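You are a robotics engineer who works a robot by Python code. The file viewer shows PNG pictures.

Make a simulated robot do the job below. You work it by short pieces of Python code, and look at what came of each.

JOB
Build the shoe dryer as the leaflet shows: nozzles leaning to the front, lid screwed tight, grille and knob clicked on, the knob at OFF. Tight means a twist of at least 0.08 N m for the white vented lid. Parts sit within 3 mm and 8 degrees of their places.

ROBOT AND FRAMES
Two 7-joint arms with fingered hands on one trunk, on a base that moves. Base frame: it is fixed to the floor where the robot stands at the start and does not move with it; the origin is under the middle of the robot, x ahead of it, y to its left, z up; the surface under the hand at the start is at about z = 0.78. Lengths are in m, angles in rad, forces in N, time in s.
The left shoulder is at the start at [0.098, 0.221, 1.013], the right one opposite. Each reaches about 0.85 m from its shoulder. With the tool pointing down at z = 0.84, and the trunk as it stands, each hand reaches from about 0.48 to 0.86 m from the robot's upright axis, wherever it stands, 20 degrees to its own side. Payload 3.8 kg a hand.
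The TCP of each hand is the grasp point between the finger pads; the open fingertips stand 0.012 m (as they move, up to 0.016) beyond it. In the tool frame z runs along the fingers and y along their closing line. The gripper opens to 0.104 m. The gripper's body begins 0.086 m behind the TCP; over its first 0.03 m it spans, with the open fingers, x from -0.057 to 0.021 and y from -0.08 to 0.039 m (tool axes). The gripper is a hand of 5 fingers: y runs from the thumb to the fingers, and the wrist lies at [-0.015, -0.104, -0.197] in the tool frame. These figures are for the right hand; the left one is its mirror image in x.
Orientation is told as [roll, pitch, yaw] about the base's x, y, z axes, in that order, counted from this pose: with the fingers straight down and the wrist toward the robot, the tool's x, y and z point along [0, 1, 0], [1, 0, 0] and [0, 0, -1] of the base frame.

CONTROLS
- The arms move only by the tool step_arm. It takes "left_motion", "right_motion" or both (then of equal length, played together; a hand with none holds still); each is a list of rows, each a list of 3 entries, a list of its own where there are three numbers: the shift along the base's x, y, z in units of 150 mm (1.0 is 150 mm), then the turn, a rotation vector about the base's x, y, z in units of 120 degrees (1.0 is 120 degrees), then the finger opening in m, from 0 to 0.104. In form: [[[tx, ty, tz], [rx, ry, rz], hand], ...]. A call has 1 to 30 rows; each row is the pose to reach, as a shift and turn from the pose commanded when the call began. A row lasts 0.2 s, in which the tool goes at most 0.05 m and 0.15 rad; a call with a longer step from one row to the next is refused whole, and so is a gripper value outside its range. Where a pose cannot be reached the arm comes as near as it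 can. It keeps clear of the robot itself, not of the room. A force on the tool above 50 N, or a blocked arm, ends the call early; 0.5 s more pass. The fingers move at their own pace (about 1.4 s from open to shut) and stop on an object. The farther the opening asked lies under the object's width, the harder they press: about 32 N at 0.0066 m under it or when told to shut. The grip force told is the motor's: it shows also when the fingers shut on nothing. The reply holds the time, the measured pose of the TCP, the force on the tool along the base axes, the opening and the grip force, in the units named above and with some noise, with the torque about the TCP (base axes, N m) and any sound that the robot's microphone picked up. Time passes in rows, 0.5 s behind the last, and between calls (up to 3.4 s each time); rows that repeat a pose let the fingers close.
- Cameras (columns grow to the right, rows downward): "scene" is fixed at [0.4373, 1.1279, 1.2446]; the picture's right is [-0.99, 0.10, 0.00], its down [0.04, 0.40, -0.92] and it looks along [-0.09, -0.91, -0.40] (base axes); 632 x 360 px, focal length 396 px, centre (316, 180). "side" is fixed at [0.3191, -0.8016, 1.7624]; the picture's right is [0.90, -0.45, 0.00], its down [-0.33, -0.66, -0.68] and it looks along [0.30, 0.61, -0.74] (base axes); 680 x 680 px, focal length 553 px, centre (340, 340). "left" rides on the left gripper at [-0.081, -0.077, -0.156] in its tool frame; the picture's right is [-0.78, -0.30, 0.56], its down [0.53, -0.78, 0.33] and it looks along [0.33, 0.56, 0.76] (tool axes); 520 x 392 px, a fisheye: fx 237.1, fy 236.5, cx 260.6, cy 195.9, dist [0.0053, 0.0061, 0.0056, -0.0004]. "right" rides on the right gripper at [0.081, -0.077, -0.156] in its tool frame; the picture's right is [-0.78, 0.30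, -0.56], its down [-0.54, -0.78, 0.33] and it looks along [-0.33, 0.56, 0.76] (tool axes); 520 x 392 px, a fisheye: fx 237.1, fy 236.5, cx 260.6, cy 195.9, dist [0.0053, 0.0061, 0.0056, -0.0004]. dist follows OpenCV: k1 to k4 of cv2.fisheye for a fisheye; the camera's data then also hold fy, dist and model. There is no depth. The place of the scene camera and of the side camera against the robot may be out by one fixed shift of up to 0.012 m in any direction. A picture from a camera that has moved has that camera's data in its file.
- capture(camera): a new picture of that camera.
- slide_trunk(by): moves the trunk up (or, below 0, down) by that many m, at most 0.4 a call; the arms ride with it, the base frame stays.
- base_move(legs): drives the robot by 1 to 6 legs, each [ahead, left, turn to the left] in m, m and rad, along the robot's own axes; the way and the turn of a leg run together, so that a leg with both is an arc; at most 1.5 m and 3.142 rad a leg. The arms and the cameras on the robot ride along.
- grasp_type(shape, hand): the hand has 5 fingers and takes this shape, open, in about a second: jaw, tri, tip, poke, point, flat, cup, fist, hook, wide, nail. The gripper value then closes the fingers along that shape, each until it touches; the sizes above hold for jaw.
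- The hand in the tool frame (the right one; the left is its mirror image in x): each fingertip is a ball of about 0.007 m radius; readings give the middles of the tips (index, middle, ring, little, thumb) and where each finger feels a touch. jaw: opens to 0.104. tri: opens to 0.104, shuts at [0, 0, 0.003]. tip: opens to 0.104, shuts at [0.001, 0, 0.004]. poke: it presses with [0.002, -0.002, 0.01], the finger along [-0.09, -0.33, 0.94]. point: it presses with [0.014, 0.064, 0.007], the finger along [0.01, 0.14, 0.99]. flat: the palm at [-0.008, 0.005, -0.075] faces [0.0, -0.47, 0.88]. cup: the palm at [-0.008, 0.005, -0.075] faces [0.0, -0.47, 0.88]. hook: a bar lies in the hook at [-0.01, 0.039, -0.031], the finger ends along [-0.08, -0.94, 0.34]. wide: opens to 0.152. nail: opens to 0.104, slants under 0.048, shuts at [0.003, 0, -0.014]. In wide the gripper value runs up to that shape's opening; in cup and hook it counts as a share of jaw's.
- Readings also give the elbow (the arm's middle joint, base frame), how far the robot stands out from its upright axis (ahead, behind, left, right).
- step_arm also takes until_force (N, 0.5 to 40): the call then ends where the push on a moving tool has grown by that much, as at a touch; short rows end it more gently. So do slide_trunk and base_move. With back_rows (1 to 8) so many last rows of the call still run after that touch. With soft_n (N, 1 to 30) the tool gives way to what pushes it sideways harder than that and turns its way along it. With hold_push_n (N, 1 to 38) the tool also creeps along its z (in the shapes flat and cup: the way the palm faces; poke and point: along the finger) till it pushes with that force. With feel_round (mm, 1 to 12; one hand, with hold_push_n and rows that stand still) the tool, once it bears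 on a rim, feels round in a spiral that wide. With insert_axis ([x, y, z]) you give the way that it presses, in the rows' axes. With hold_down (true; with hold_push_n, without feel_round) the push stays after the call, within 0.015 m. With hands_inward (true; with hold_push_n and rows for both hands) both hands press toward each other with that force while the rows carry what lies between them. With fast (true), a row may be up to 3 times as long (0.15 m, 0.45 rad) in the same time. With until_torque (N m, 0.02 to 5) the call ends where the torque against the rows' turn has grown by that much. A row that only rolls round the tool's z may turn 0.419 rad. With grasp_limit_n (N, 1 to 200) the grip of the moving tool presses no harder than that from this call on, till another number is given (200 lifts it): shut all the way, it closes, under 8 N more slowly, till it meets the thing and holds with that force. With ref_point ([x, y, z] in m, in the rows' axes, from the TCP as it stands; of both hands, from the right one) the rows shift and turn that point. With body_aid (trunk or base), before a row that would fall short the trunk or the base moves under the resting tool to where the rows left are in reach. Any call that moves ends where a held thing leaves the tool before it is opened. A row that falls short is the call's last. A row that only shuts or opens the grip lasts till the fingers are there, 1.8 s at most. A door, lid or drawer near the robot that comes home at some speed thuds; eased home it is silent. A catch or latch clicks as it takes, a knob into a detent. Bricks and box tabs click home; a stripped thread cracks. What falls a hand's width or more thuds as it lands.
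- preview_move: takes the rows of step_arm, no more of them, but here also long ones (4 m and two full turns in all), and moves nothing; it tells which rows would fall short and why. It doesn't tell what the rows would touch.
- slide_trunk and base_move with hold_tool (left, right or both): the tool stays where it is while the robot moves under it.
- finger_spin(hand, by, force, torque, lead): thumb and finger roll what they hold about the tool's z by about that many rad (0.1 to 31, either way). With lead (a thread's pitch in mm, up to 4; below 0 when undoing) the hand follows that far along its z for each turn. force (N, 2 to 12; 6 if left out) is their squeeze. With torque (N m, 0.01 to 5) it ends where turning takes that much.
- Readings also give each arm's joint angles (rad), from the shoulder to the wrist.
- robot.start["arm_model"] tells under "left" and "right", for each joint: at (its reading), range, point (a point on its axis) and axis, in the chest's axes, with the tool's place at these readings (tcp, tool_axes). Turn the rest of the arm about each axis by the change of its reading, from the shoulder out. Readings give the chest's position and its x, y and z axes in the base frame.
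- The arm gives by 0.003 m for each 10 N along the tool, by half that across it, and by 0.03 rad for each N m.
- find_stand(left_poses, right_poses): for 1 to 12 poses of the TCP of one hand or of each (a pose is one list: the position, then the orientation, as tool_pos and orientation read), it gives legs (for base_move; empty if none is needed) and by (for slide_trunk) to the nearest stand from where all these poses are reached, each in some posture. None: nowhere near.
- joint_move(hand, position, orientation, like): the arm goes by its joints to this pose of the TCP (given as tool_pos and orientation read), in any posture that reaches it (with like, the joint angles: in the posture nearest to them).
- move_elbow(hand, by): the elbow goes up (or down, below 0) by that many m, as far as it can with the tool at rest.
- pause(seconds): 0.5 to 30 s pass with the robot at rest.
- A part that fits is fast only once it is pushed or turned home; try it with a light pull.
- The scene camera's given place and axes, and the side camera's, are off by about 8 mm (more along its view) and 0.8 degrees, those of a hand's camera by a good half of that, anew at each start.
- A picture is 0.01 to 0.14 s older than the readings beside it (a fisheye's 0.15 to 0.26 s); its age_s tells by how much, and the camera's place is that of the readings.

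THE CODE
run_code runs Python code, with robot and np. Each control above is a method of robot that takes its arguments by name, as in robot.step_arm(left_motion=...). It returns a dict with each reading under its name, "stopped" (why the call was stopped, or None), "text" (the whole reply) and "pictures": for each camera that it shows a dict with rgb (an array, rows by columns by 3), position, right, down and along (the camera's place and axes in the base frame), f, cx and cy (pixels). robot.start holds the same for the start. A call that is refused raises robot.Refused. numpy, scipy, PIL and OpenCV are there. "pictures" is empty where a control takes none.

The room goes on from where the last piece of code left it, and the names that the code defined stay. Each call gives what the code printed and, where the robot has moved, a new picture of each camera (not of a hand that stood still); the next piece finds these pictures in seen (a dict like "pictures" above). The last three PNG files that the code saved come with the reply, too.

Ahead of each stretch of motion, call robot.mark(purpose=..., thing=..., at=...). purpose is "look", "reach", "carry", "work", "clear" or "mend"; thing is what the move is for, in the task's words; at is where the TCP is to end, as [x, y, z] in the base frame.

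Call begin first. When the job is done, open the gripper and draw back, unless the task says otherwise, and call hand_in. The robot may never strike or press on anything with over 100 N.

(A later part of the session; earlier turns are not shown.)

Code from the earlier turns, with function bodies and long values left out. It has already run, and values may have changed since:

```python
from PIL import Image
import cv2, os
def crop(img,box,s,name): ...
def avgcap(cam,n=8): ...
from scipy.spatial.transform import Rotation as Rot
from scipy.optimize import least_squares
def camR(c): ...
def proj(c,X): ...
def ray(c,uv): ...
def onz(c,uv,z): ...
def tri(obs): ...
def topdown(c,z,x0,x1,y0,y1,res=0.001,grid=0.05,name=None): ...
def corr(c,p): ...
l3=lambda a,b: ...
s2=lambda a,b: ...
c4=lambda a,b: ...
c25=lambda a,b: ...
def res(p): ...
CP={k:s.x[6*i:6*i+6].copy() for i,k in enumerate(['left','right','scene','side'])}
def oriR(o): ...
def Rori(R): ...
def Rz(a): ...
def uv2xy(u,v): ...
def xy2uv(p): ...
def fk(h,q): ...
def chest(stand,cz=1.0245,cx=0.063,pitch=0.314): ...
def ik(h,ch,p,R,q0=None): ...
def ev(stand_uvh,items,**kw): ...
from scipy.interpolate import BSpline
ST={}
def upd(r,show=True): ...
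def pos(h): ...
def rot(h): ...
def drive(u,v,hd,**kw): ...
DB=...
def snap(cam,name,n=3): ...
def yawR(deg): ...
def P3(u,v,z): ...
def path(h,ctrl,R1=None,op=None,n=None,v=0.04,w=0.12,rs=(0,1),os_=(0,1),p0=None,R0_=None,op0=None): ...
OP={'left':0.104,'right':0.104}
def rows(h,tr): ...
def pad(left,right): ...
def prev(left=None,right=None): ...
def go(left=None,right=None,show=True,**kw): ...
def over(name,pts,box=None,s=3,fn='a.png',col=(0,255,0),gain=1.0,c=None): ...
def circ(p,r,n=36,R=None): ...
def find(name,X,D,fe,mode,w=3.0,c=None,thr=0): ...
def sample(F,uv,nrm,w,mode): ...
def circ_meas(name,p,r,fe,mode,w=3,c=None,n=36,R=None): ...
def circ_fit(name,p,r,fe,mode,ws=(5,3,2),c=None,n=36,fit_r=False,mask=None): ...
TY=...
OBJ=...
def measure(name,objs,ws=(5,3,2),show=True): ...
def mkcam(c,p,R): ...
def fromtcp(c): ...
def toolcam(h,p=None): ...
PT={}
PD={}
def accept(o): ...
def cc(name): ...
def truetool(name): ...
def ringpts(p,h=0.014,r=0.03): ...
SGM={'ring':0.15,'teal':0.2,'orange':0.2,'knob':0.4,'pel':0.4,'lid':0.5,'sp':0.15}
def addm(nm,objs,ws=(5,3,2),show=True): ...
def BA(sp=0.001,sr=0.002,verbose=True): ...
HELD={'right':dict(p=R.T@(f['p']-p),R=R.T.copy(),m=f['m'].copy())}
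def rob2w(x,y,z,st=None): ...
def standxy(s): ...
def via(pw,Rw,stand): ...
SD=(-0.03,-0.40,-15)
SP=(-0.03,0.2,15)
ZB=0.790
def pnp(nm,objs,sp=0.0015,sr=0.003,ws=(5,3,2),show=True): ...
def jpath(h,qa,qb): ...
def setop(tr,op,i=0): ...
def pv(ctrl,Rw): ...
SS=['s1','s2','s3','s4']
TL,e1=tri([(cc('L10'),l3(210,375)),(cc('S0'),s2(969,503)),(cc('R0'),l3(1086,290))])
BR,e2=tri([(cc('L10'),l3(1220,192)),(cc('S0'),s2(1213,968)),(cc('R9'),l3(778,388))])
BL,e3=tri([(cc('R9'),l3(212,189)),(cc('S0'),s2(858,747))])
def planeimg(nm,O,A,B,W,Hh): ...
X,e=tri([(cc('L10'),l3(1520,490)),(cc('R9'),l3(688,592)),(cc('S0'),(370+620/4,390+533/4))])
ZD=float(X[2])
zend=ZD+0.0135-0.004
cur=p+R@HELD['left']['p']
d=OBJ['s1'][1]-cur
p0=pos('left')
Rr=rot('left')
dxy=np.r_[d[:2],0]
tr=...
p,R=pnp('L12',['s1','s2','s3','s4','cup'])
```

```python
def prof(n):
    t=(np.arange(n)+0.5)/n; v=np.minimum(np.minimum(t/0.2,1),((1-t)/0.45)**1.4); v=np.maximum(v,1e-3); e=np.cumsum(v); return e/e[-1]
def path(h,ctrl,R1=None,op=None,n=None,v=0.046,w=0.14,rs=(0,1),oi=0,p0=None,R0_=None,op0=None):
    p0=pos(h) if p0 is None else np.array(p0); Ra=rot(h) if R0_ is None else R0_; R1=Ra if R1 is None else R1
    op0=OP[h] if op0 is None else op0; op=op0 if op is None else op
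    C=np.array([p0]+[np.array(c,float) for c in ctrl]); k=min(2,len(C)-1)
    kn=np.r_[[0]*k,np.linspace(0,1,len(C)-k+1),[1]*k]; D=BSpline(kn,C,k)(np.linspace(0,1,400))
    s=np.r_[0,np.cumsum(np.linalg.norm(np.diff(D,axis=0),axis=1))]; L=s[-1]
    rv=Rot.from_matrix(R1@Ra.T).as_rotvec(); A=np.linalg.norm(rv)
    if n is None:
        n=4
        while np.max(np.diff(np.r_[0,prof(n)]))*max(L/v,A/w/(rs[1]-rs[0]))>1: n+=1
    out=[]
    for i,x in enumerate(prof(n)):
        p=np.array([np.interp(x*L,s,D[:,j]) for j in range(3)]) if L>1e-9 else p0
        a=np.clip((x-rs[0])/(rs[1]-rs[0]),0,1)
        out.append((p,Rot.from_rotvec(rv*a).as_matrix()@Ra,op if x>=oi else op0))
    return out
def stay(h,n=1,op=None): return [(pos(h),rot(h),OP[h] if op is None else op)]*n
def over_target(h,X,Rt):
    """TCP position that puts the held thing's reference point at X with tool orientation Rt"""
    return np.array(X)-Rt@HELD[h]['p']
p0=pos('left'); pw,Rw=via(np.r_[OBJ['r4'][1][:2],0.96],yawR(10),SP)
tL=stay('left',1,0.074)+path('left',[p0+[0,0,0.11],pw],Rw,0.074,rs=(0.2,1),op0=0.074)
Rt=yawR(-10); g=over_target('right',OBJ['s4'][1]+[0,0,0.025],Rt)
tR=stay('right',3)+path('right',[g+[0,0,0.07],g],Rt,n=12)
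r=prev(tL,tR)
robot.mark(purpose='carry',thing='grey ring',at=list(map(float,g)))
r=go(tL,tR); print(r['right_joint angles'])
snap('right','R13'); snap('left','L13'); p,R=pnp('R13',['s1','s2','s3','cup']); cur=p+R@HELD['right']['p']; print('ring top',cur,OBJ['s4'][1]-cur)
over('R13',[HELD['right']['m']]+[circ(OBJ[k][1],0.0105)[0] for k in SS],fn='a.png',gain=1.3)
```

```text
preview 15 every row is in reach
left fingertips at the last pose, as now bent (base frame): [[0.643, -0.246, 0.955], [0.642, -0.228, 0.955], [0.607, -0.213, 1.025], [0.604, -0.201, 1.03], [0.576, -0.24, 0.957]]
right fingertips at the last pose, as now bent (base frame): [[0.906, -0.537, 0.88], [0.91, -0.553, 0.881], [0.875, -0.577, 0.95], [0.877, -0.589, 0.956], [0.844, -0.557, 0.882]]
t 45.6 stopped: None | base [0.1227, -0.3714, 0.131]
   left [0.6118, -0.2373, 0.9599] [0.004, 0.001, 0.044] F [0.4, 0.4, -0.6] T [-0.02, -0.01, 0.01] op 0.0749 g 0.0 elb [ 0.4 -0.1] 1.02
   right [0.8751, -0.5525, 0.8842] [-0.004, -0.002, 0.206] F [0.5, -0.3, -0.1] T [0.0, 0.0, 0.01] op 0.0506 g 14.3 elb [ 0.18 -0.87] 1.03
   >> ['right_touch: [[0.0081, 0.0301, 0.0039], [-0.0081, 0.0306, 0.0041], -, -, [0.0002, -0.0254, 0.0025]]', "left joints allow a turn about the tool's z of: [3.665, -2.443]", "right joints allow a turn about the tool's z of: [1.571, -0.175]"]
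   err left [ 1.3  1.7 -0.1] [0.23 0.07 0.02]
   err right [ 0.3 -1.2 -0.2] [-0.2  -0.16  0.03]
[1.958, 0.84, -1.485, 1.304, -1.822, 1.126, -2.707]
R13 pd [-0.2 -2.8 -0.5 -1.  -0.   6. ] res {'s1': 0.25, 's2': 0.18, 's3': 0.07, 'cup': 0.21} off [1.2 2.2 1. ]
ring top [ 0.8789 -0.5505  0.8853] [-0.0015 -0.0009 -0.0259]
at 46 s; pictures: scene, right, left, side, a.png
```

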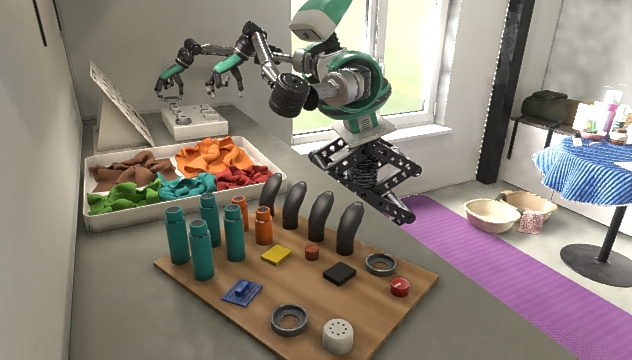

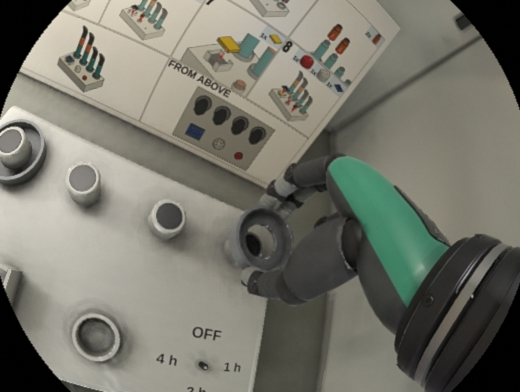

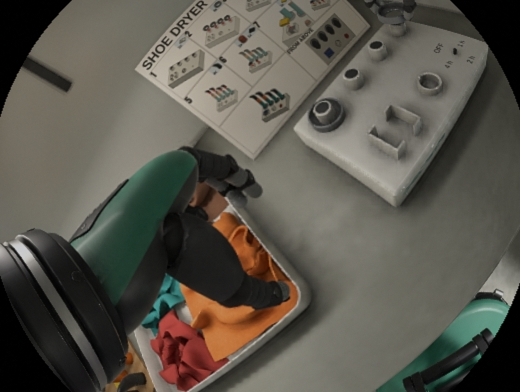

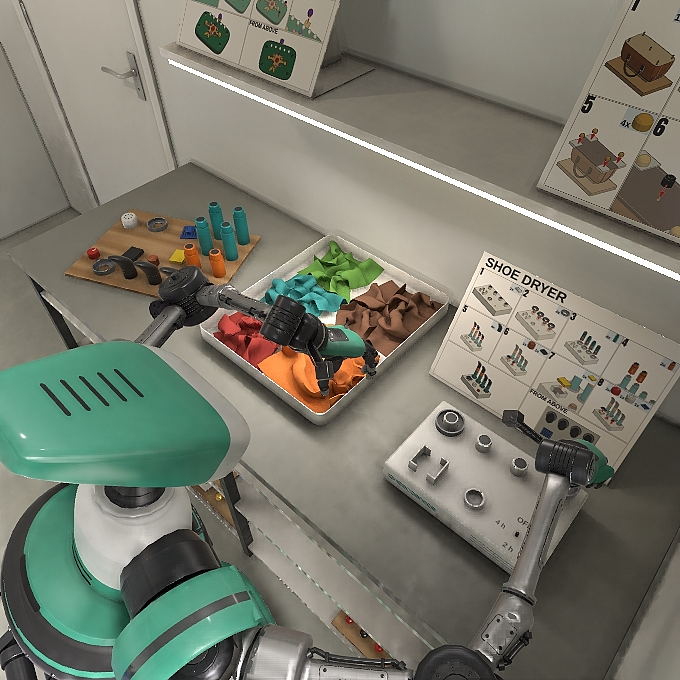

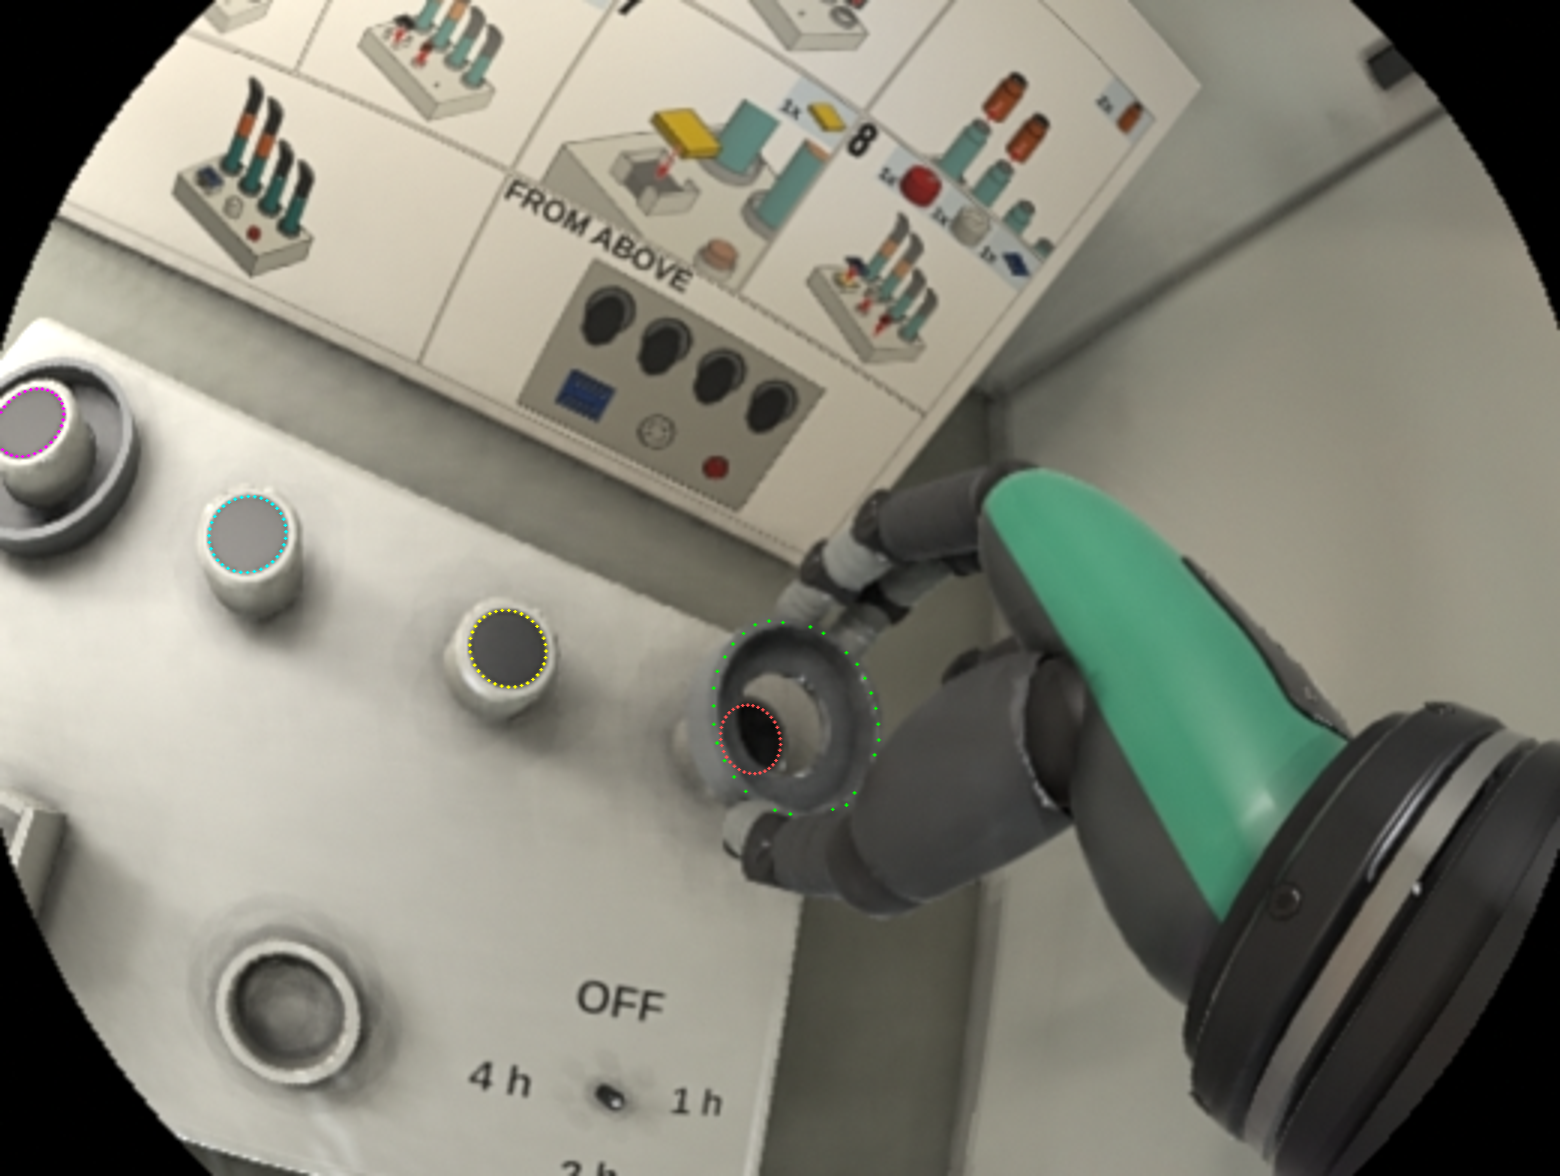

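```python
addm('L13',['s1','s2','s3','cup'],show=False)
accept(BA(sp=0.0012,sr=0.003)); print({k:np.round(OBJ[k][1],4).tolist() for k in SS+['cup']}); print({k:np.round(PD[k]*1000,1).tolist() for k in('R9','L10','L11','L12','R13','L13')})
def lower(h,nm,target,zdrop,force=4,op=None,step=0.005,first=2,extra_rot=None,**kw):
    p,R=truetool(nm); cur=p+R@HELD[h]['p']; d=np.array(target)-cur; print('offset',np.round(d*1000,1))
    p0=pos(h); Rr=rot(h); dxy=np.r_[d[:2],0]; op=OP[h] if op is None else op
    n=int(np.ceil(zdrop/step)); tr=[(p0+dxy*min(1,(i+1)/first)-[0,0,zdrop*(i+1)/n],Rr,op) for i in range(n)]
    return tr
p,R=truetool('R13'); cur=p+R@HELD['right']['p']
tr=lower('right','R13',OBJ['s4'][1],cur[2]-zend,first=1)
robot.mark(purpose='carry',thing='grey ring',at=list(map(float,tr[-1][0])))
r=go(right=tr,until_force=4)
snap('right','R14'); p,R=pnp('R14',['s2','s3','s4','cup']); print('ring top',p+R@HELD['right']['p'],OBJ['s4'][1])
over('R14',[HELD['right']['m']]+[circ(OBJ[k][1],0.0105)[0] for k in SS],box=(130,150,350,330),s=5,fn='a.png',gain=1.3)
```

```text
cost 67.0 n 445
  left [ 1.1  1.9  4.3 -3.5  1.2 -2.7]
  right [-3.9  0.1 -0.6  6.2 -5.6  1.9]
  scene [ -9.6   1.2  -5.6  -8.7   2.7 -10.3]
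  side [ 1.9  0.7 -4.7  0.7 -4.2  2.3]
 tips [-1.9 -0.4 -2.1  1.   2.9  0.2 -0.7 -0.  -0.1 -0.6 -1.5  1.7] [-0.8 -0.  -0.1 -0.2 -0.6  0.6  0.3  0.1]
{'s1': [0.7909, -0.3397, 0.8592], 's2': [0.8193, -0.4105, 0.8591], 's3': [0.8478, -0.4813, 0.8591], 's4': [0.8762, -0.5521, 0.8591], 'cup': [0.7373, -0.4952, 0.847]}
{'R9': [0.2, 0.6, -0.3, -1.0, 0.8, -0.6], 'L10': [0.5, 0.6, -0.2, -0.4, 0.5, 5.6], 'L11': [0.2, 0.4, 0.2, 4.0, -0.3, -3.1], 'L12': [-0.1, -1.6, 0.7, -1.5, 0.1, -1.4], 'R13': [-0.3, -1.6, -0.6, -0.7, -0.5, 5.6], 'L13': [0.1, -0.1, -0.7, 0.2, 1.5, -1.1]}
offset [ -1.9  -1.  -25.8]
t 48.2 stopped: stopped in row 9 (right hand): the force on the tool changed by as much as was asked; the commanded pose now lies on the row's line, as far along as the tool got | base [0.1227, -0.3714, 0.131]
   left [0.6117, -0.2373, 0.9598] [0.004, 0.001, 0.044] F [0.0, -0.2, 0.2] T [-0.03, 0.04, -0.01] op 0.0749 g 0.0 elb [ 0.4 -0.1] 1.02
   right [0.8719, -0.5524, 0.8479] [-0.004, -0.002, 0.206] F [-0.6, 0.7, -1.1] T [0.01, -0.01, -0.01] op 0.0514 g 14.3 elb [ 0.17 -0.88] 1.02
   >> ['right_touch: [[0.0075, 0.0309, 0.0036], [-0.0075, 0.0316, 0.0029], -, -, [0.0004, -0.0264, 0.0027]]', "right joints allow a turn about the tool's z of: [1.745, -0.175]", "stopped in row 9 (right hand): the force on the tool changed by as much as was asked; the commanded pose now lies on the row's line, as far along as the tool got"]
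   err right [-1.3  1.1  4.8] [0. 0. 0.]
R14 pd [-0.5 -0.9  0.3  0.4  4.7 -0.3] res {'s2': 0.24, 's3': 0.39, 's4': 0.21, 'cup': 0.76} off [1.  0.4 0.3]
ring top [ 0.8755 -0.5522  0.8483] [ 0.8762 -0.5521  0.8591]
at 48 s; pictures: scene, right, side, a.png
```

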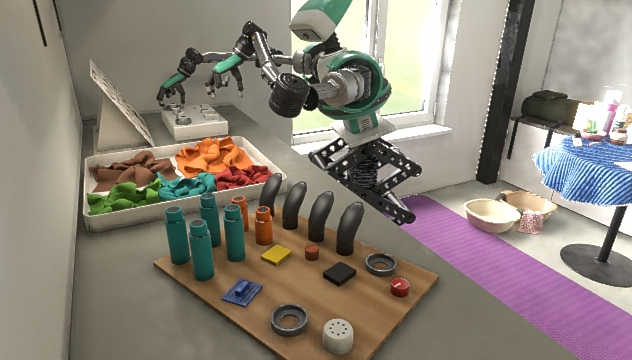

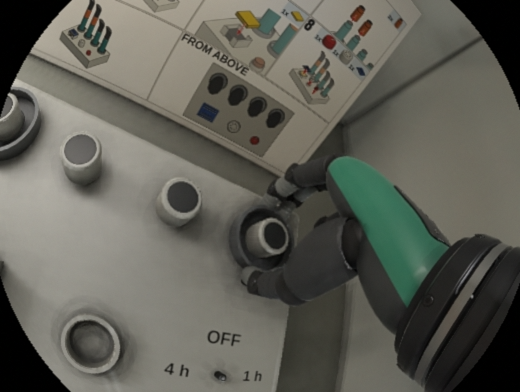

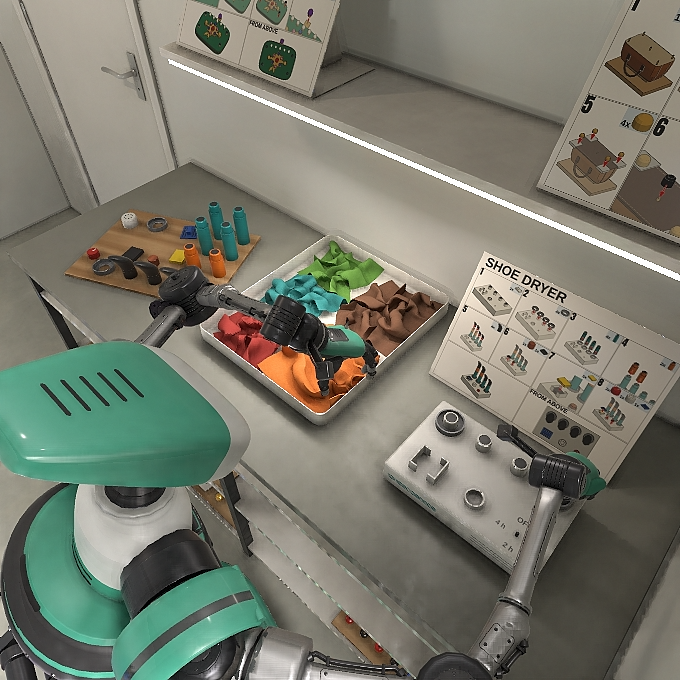

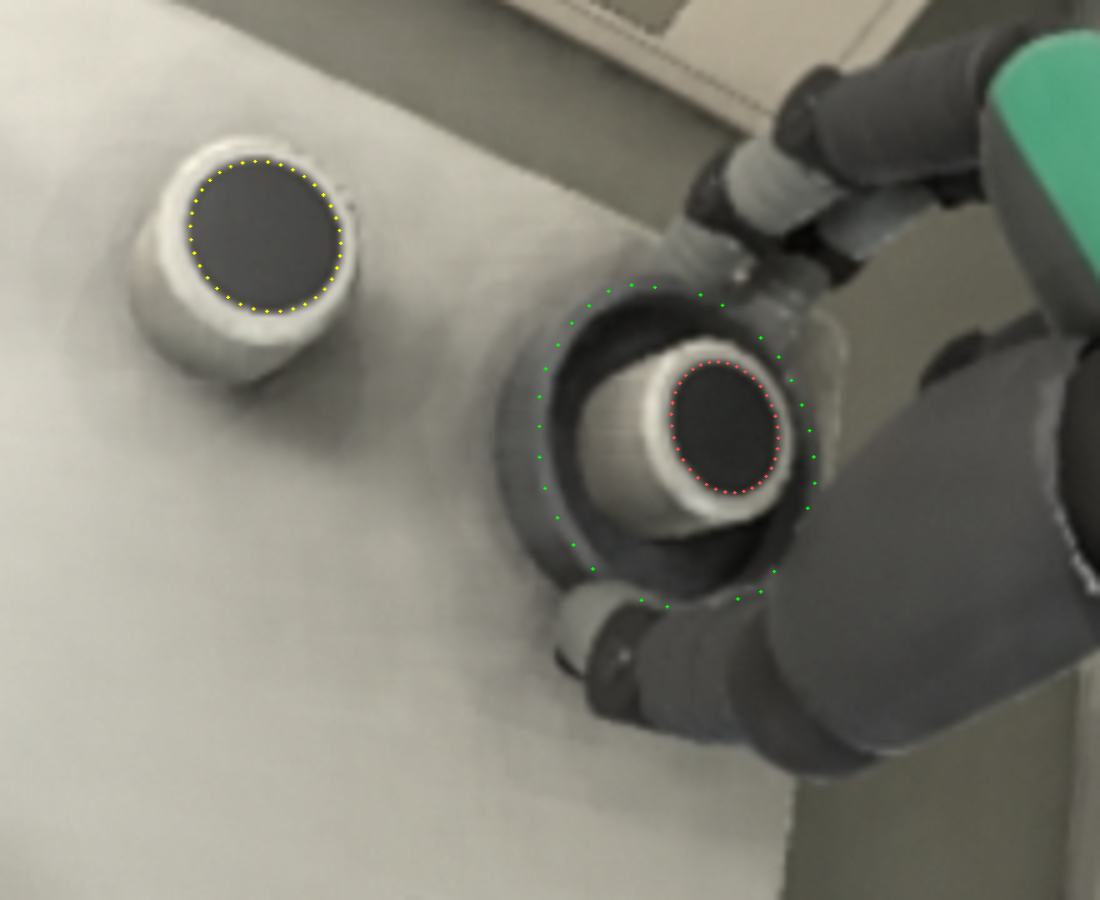

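```python
p0=pos('right'); w=rob2w(0.60,-0.26,0.97)
robot.mark(purpose='clear',thing='grey ring',at=list(map(float,w)))
r=go(right=stay('right',1,0.074)+path('right',[p0+[0,0,0.10],w],oriR([0,0,ST['robot x, y, heading'][2]]),0.074,rs=(0.3,1),op0=0.074),show=False)
snap('right','R15'); p,R=pnp('R15',SS+['cup'])
robot.mark(purpose='reach',thing='grey ring',at=list(map(float,OBJ['r4'][1])))
r=drive(*SP)
snap('left','L16'); snap('right','R16'); p,R=pnp('L16','r4 r2 knob pel oA oB tC tD'.split()); pnp('R16','tA tB tC tD oA oB pel r2'.split())
over('R15',[circ(OBJ[k][1],0.0105)[0] for k in SS],box=(30,30,330,260),s=4,fn='a.png',gain=1.3)
```

```text
R15 pd [-0.1  0.2 -0.7  2.3 -0.9 -6.5] res {'s1': 0.08, 's2': 0.12, 's3': 0.09, 's4': 0.12, 'cup': 0.18} off [-0.2  0.4  0.5]
leg [-0.0024  0.5969] 0.5107993877991495 goal [-0.102   0.1746] 0.6417993877991495
t 54.8 stopped: None | base [-0.1096, 0.1852, 0.65]
   left [0.2496, 0.5424, 0.9598] [0.004, 0.003, 0.556] F [0.1, 0.9, 0.1] T [0.01, -0.01, 0.0] op 0.0749 g 0.0 elb [0.19 0.67] 1.02
   right [0.5271, 0.3411, 0.9702] [0.004, 0.002, 0.641] F [0.1, 0.0, -0.1] T [0.01, 0.03, -0.01] op 0.0754 g 0.0 elb [ 0.34 -0.17] 1.05
L16 pd [-2.  -0.5  0.3 -0.8  1.8 -4. ] res {'r4': 0.05, 'r2': 0.22, 'knob': 0.29, 'pel': 0.22, 'oA': 0.08, 'oB': 0.07, 'tC': 0.11, 'tD': 0.27} off [0.1 1.4 0.8]
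R16 pd [-1.2  0.2 -0.7  0.2  0.7 -2.4] res {'tA': 0.06, 'tB': 0.14, 'tC': 0.1, 'tD': 0.06, 'oA': 0.06, 'oB': 0.14, 'pel': 0.21, 'r2': 0.06} off [-1.2  0.2 -0.1]
at 55 s; pictures: scene, right, left, side, a.png
```

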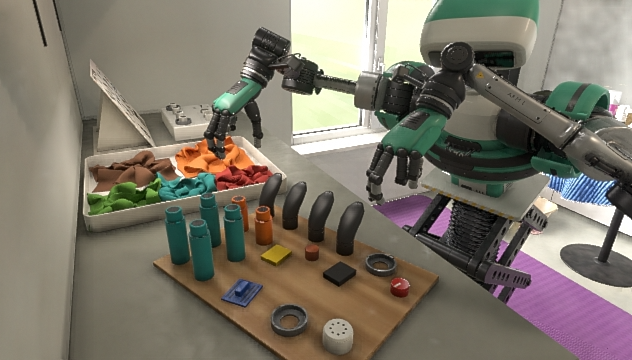

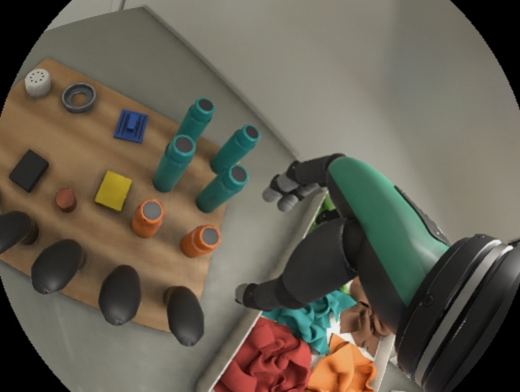

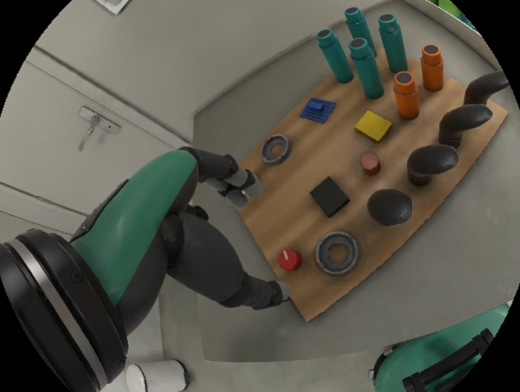

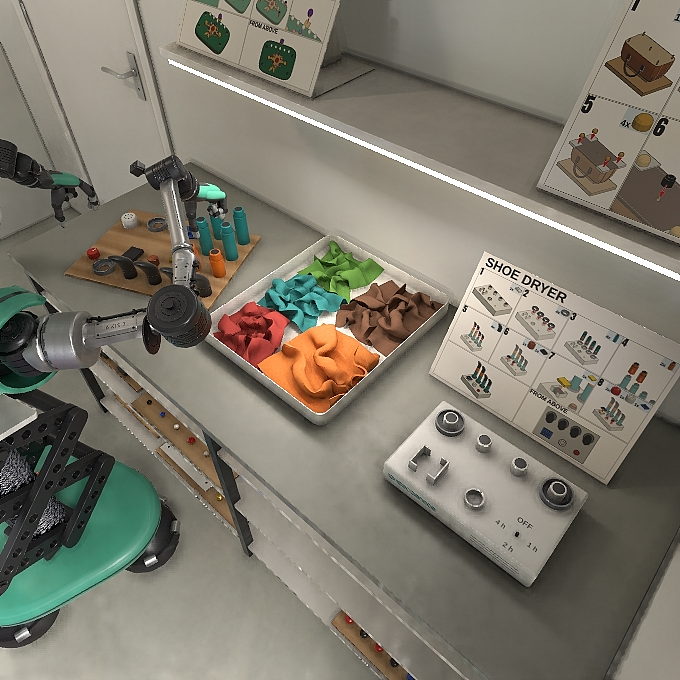

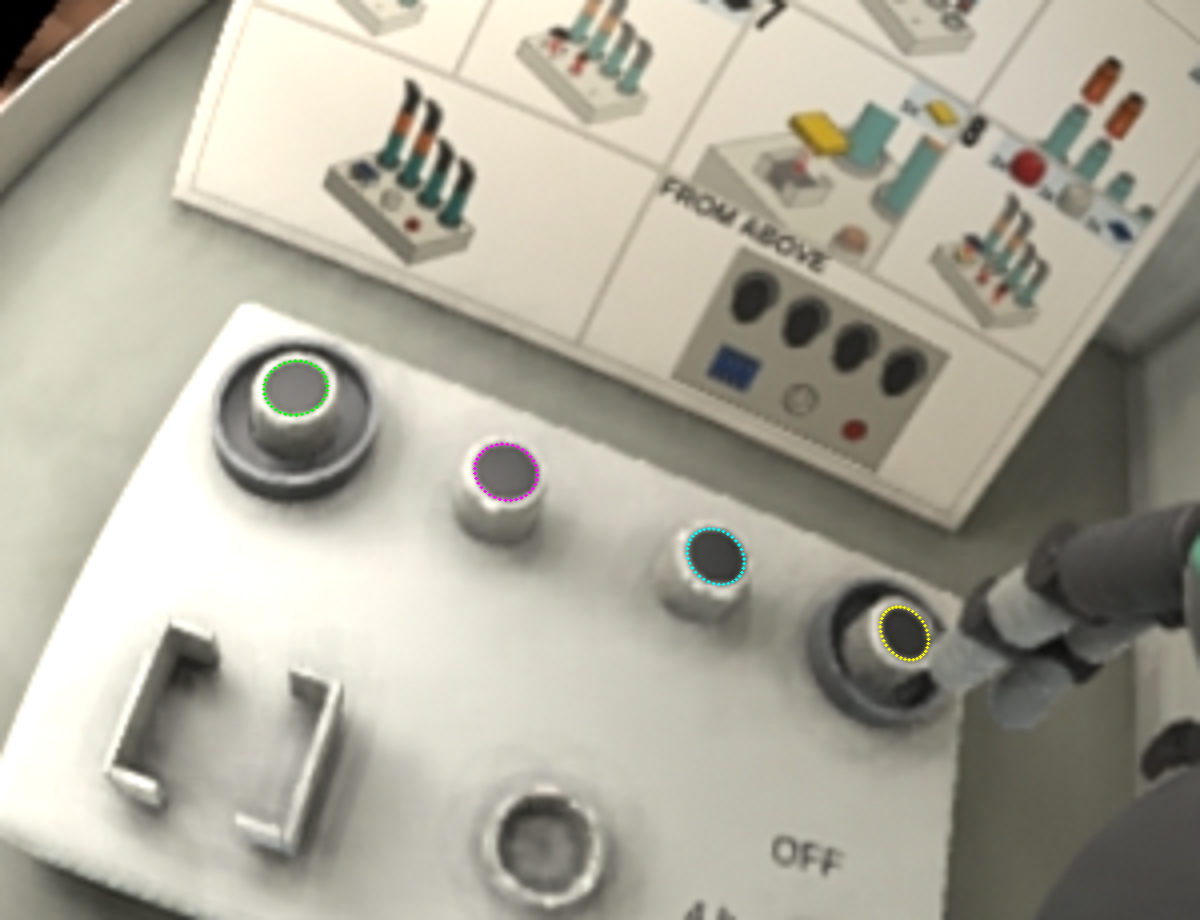

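```python
def pick(h,nm,X,Rt,op,close,limit,above=0.06,n=None,thing='part',hold=2):
    p,R=truetool(nm); g=np.array(X)-(p-DB[nm]['tcp'])
    t=path(h,[g+[0,0,above],g],Rt,op,n=n,rs=(0,0.7),v=0.04)
    robot.mark(purpose='reach',thing=thing,at=list(map(float,g)))
    return go(**{h:t+setop([t[-1]]*hold,close)},grasp_limit_n=limit)
def held_ring(h,nm,X):
    p,R=truetool(nm); f=circ_fit(nm,X,0.0272,'blue','ridge',fit_r=True); print('ring',f['p'],'r %.4f rms %.2f frac %.2f'%(f['r'],f['rms'],f['frac']),'in tool',R.T@(f['p']-p))
    HELD[h]=dict(p=R.T@(f['p']-p),R=R.T.copy(),m=f['m'].copy())
r=pick('left','L16',np.r_[OBJ['r4'][1][:2],ZB+0.0135],yawR(10),0.074,0.045,14,thing='grey ring')
snap('left','L17'); pnp('L17','r2 pel oA oB'.split()); held_ring('left','L17',OBJ['r4'][1])
over('L17',[HELD['left']['m']],fn='a.png',gain=1.3,s=2.5)
```

```text
t 58.0 stopped: None | base [-0.1094, 0.185, 0.65]
   left [0.2589, 0.5288, 0.8024] [-0.004, -0.004, 0.556] F [-0.1, 0.6, 0.3] T [0.0, 0.03, 0.01] op 0.0503 g 14.3 elb [0.18 0.68] 0.95
   right [0.5267, 0.3415, 0.9705] [0.004, 0.002, 0.641] F [-0.5, 0.0, 0.2] T [0.0, 0.0, 0.01] op 0.0754 g 0.1 elb [ 0.34 -0.17] 1.05
   >> ['left_mean force: [0.15, -0.01, -0.11]', 'left_touch: [[-0.0083, 0.0278, 0.0041], [0.0076, 0.0281, 0.0045], -, -, [0.0001, -0.0294, 0.0036]]', 'right_mean force: [-0.07, 0.25, -0.25]', "left joints allow a turn about the tool's z of: [4.014, -1.745]"]
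   err left [ 0.3  1.7 -0.3] [-0.07 -0.32  0.08]
L17 pd [-0.5 -0.5 -0.9 -3.1  2.   4.4] res {'r2': 0.21, 'pel': 0.67, 'oA': 3.84, 'oB': 1.82} off [-0.4 -0.4  0.9]
ring [0.2587 0.5295 0.8035] r 0.0272 rms 0.39 frac 0.78 in tool [ 0.0008  0.0007 -0.0002]
at 58 s; pictures: scene, left, side, a.png
```

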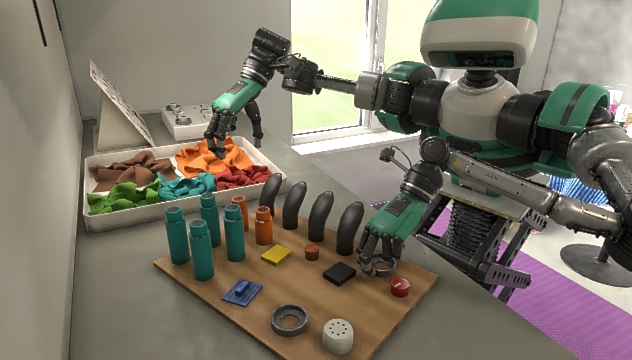

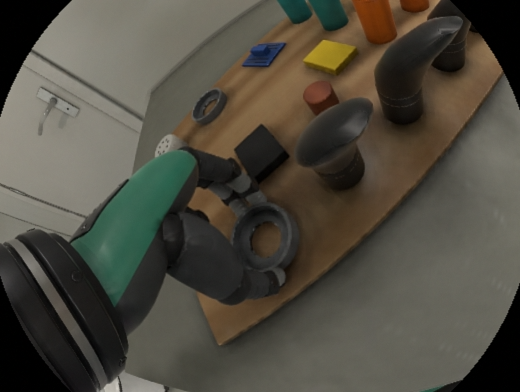

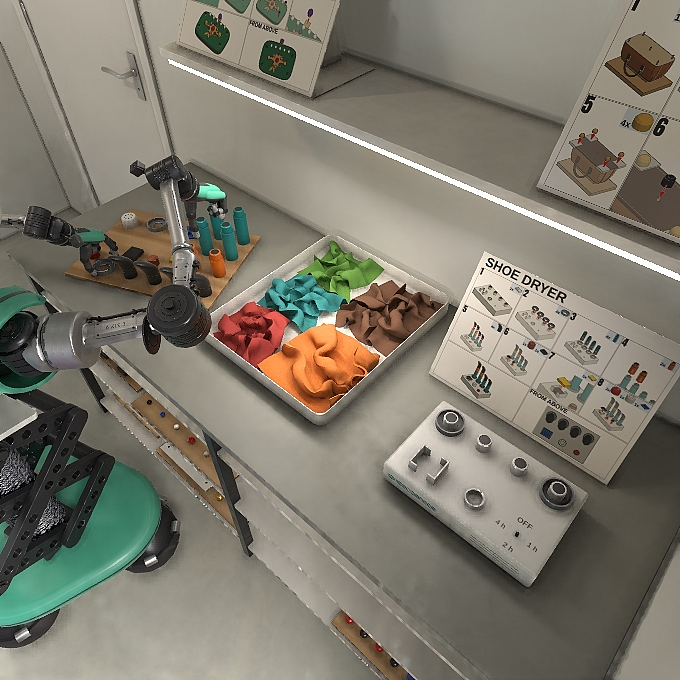

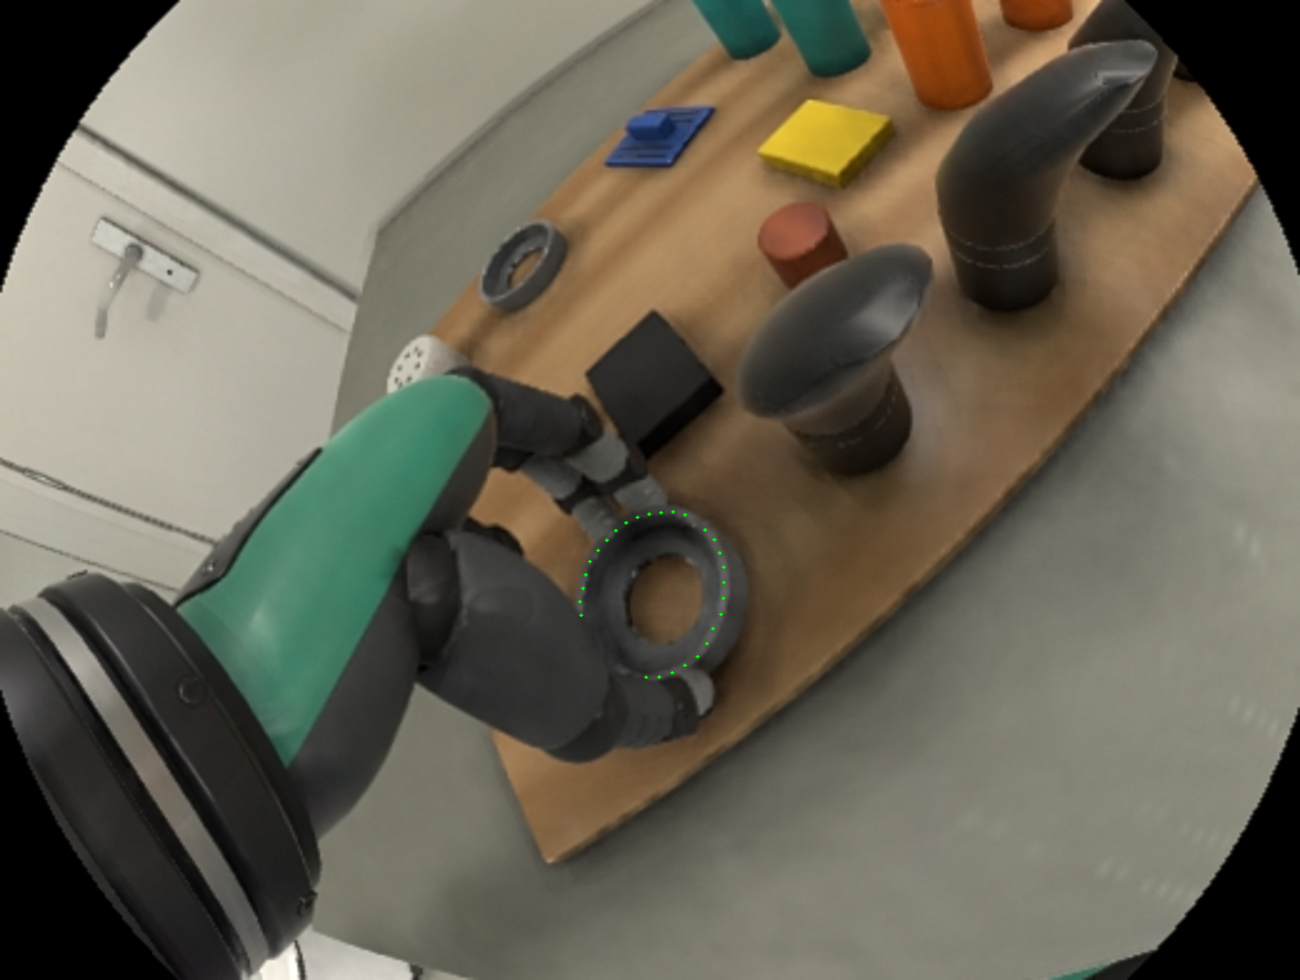

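```python
def inview(nm,o,m=10):
    c=cc(nm); uv=proj(c,OBJ[o][1]); H_,W_=DB[nm]['rgb'].shape[:2]
    if not(m<uv[0]<W_-m and m<uv[1]<H_-m): return False
    return not(c.get('model')=='fisheye' and np.hypot(uv[0]-260.6,uv[1]-195.9)>262)
def pnp(nm,objs,sp=0.0012,sr=0.004,ws=(5,3,2),show=True):
    PD.pop(nm,None)
    for k in [k for k in PT if k[0]==nm]: del PT[k]
    objs=[o for o in objs if inview(nm,o)]; b=fromtcp(DB[nm]); cp=CP[DB[nm]['cam']]
    for it in range(2):
        addm(nm,objs,ws if it==0 else (3,2),show=False); objs=[o for o in objs if (nm,o) in PT]
        X=np.array([OBJ[o][1] for o in objs]); U=np.array([PT[nm,o][0] for o in objs]); S=np.array([PT[nm,o][1] for o in objs])[:,None]
        f=lambda x:np.r_[((proj(corr(b,cp+x),X)-U)/np.hypot(S,0.1)).ravel(),x/np.array([sp]*3+[sr]*3)]
        s=least_squares(f,np.zeros(6),x_scale=0.001,loss='soft_l1',f_scale=2); PD[nm]=s.x
    p,R=truetool(nm)
    if show: print(nm,'pd',np.round(s.x*1000,1),'res',dict(zip(objs,np.round(np.linalg.norm(proj(cc(nm),X)-U,axis=1),2).tolist())),'off',np.round((p-DB[nm]['tcp'])*1000,1))
    return p,R
pnp('L17','r2 pel'.split()); held_ring('left','L17',OBJ['r4'][1])
hd=ST['robot x, y, heading'][2]
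p0=pos('left'); w=rob2w(0.54,0.36,0.96)
tL=path('left',[p0+[0,0,0.15],w],oriR([0,0,hd-0.05]),rs=(0.3,1))
g=np.r_[OBJ['r2'][1][:2],0.87]; tR=stay('right',4)+path('right',[g+[0,0,0.13],g],yawR(35),0.074)
prev(tL,tR)
robot.mark(purpose='reach',thing='grey ring',at=list(map(float,g)))
r=go(tL,tR)
snap('right','R18'); pnp('R18','r2 knob pel lid'.split())
r=pick('right','R18',np.r_[OBJ['r2'][1][:2],ZB+0.0135],yawR(35),0.074,0.045,14,above=0.03,thing='grey ring')
snap('right','R19'); pnp('R19','knob pel lid'.split()); held_ring('right','R19',OBJ['r2'][1])
over('R19',[HELD['right']['m']],fn='a.png',gain=1.3,s=2.5)
```

```text
L17 pd [ 0.1 -0.6  0.  -1.3  2.6 -2.2] res {'r2': 0.07, 'pel': 0.27} off [ 0.4 -0.6 -0.2]
ring [0.2593 0.5285 0.8035] r 0.0270 rms 0.35 frac 0.75 in tool [ 0.0002  0.0001 -0.0013]
preview 17 every row is in reach
left fingertips at the last pose, as now bent (base frame): [[0.134, 0.809, 0.957], [0.124, 0.823, 0.957], [0.083, 0.815, 1.023], [0.076, 0.824, 1.029], [0.074, 0.779, 0.958]]
right fingertips at the last pose, as now bent (base frame): [[0.452, 0.698, 0.866], [0.467, 0.688, 0.866], [0.453, 0.636, 0.925], [0.462, 0.63, 0.932], [0.411, 0.618, 0.867]]
t 61.8 stopped: None | base [-0.1094, 0.185, 0.65]
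   left [0.1021, 0.7968, 0.9597] [0.007, 0.003, 0.604] F [0.0, -0.1, 0.3] T [-0.03, 0.02, 0.01] op 0.0499 g 13.8 elb [-0.01  0.75] 1.02
   right [0.4368, 0.656, 0.868] [0.004, 0.0, 0.986] F [1.0, 0.2, 0.4] T [0.03, 0.02, 0.0] op 0.0754 g 0.0 elb [0.41 0.09] 1.03
   >> ['left_touch: [[-0.0077, 0.0276, 0.003], [0.0086, 0.0282, 0.004], -, -, [0.0004, -0.0292, 0.0034]]', "left joints allow a turn about the tool's z of: [1.745, -2.443]", "right joints allow a turn about the tool's z of: [1.047, -0.175]"]
   err left [-0.5 -1.6 -0.3] [0.23 0.37 0.23]
   err right [ 0.2 -0.9 -2. ] [ 0.13  0.19 -0.28]
R18 pd [ 0.4 -0.3 -0.3 -0.3  1.1  1.2] res {'r2': 0.05, 'lid': 0.38} off [0.3 0.1 0.7]
t 64.6 stopped: None | base [-0.1094, 0.185, 0.65]
   left [0.1022, 0.7971, 0.9593] [0.007, 0.003, 0.604] F [0.5, -1.1, -0.3] T [0.0, -0.02, 0.0] op 0.0499 g 13.9 elb [-0.01  0.75] 1.02
   right [0.4357, 0.6579, 0.8056] [-0.006, -0.005, 0.995] F [-0.5, 0.2, 0.5] T [-0.03, 0.02, 0.01] op 0.0498 g 14.1 elb [0.41 0.09] 1.0
   >> ['left_mean force: [0.1, -0.05, -0.33]', 'left_touch: [[-0.0078, 0.0279, 0.0041], [0.008, 0.0281, 0.0039], -, -, [0.0001, -0.0287, 0.003]]', 'right_mean force: [0.14, 0.06, -0.12]', 'right_touch: [[0.0071, 0.0287, 0.0043], [-0.0078, 0.0282, 0.0036], -, -, [0.0013, -0.0285, 0.0023]]', "right joints allow a turn about the tool's z of: [1.047, -0.175]"]
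   err right [-0.6  1.1  2.8] [ 0.05 -0.44  0.24]
R19 pd [ 0.   1.3  0.1 -2.   0.2 -0.7] res {'lid': 0.14} off [ 0.2 -1.6 -0.5]
ring [0.436  0.6557 0.8035] r 0.0272 rms 0.32 frac 0.75 in tool [-0.0004 -0.0004  0.0016]
at 65 s; pictures: scene, right, left, side, a.png
```

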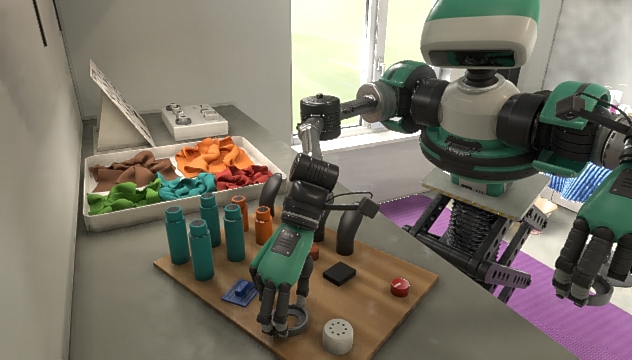

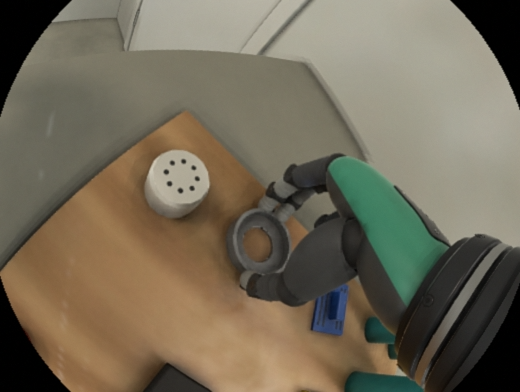

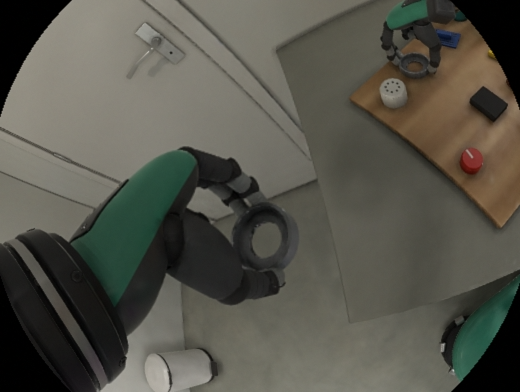

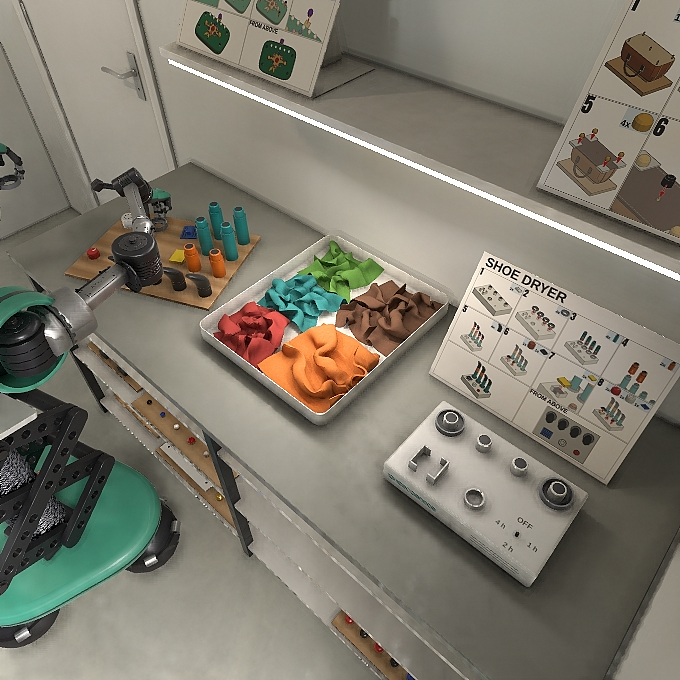

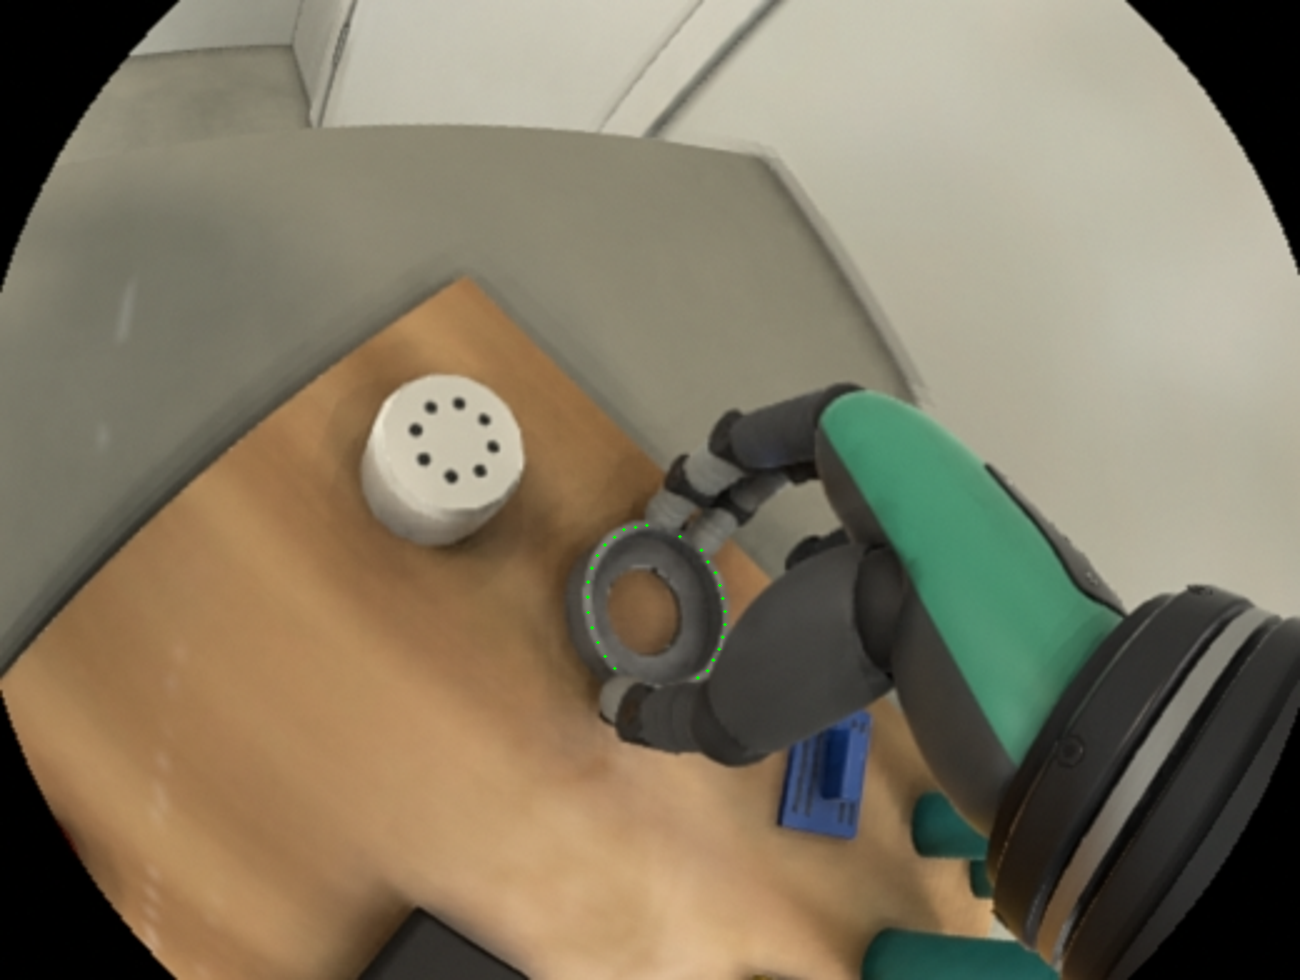

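```python
EE={'left':np.zeros(3),'right':np.array([-0.0004,0.0004,0.001])}
def go(left=None,right=None,show=True,fine=False,**kw):
    """fine: pure relative move; else the arm's last settling error is taken out over the move"""
    left,right=pad(left,right); used={}
    for h,t in(('left',left),('right',right)):
        if t:
            p0=pos(h); dist=np.array([np.linalg.norm(p-p0) for p,_,_ in t]); wgt=np.zeros(len(t)) if fine else np.clip(dist/0.05,0,1)
            kw[h+'_motion']=rows(h,[(p+EE[h]*w_,R,o) for (p,R,o),w_ in zip(t,wgt)]); used[h]=wgt[-1]
    r=upd(robot.step_arm(**kw),show)
    for h,t in(('left',left),('right',right)):
        if t:
            OP[h]=t[-1][2]; e=pos(h)-t[-1][0]
            if r['stopped']: EE[h]=EE[h]*0.5
            else: EE[h]=np.clip(0.65*(e+EE[h]*(1-used[h])/0.65),-0.002,0.002)
            if show: print('   err',h,np.round(e*1000,1),np.round(np.degrees(Rot.from_matrix(rot(h)@t[-1][1].T).as_rotvec()),2))
    return r
def upd(r,show=True):
    for k,v in r.items():
        if k not in('pictures','text','stopped'): ST[k]=v
    ST['last']=r
    if show:
        print('t',r.get('time'),'stopped:',(r.get('stopped') or '')[:110],'| base',r.get('robot x, y, heading'))
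        for h in('left','right'):
            if h+'_tool_pos' in r: print('  ',h,r[h+'_tool_pos'],r[h+'_orientation'],'F',r.get(h+'_mean force',r[h+'_ft_force']),'T',r[h+'_torque'],'op',r[h+'_opening'],'g',r[h+'_finger_force'],'elb',np.round(xy2uv(r[h+'_elbow']),2),round(r[h+'_elbow'][2],2))
        known=('time','left_','right_','trunk','robot x','stands','chest','left joints','right joints','stopped in')
        ex=[l for l in r['text'].split('\n') if not l.startswith(known) or '_touch' in l]
        if ex: print('   >>',ex)
    return r
p0=pos('right'); pw,Rw=via(np.r_[OBJ['s3'][1][:2],0.955],yawR(-10),SD)
robot.mark(purpose='carry',thing='grey ring',at=list(map(float,OBJ['s3'][1])))
r=go(right=path('right',[p0+[0,0,0.19],pw],Rw,rs=(0.3,1)))
snap('right','R20'); over('R20',[HELD['right']['m']],box=(190,150,350,330),s=5,fn='a.png',gain=1.2)
```

```text
t 67.3 stopped:  | base [-0.1094, 0.185, 0.65]
   left [0.1023, 0.7971, 0.9593] [0.007, 0.003, 0.604] F [0.5, -1.0, -0.2] T [0.0, 0.02, -0.01] op 0.0499 g 14.7 elb [-0.01  0.75] 1.02
   right [0.5675, 0.4666, 0.9549] [-0.003, 0.003, 0.738] F [0.4, -0.1, -0.1] T [0.02, 0.03, 0.03] op 0.0495 g 14.6 elb [ 0.4  -0.06] 1.06
   >> ['left_touch: [[-0.0076, 0.0279, 0.004], [0.0082, 0.0284, 0.0036], -, -, [0.0005, -0.0287, 0.0031]]', 'right_touch: [[0.0073, 0.0273, 0.0034], [-0.0081, 0.028, 0.0045], -, -, [0.0, -0.0286, 0.0029]]']
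   err right [ 0.  -2.1 -0.1] [-0.24  0.01  0.04]
at 67 s; pictures: scene, right, side, a.png
```

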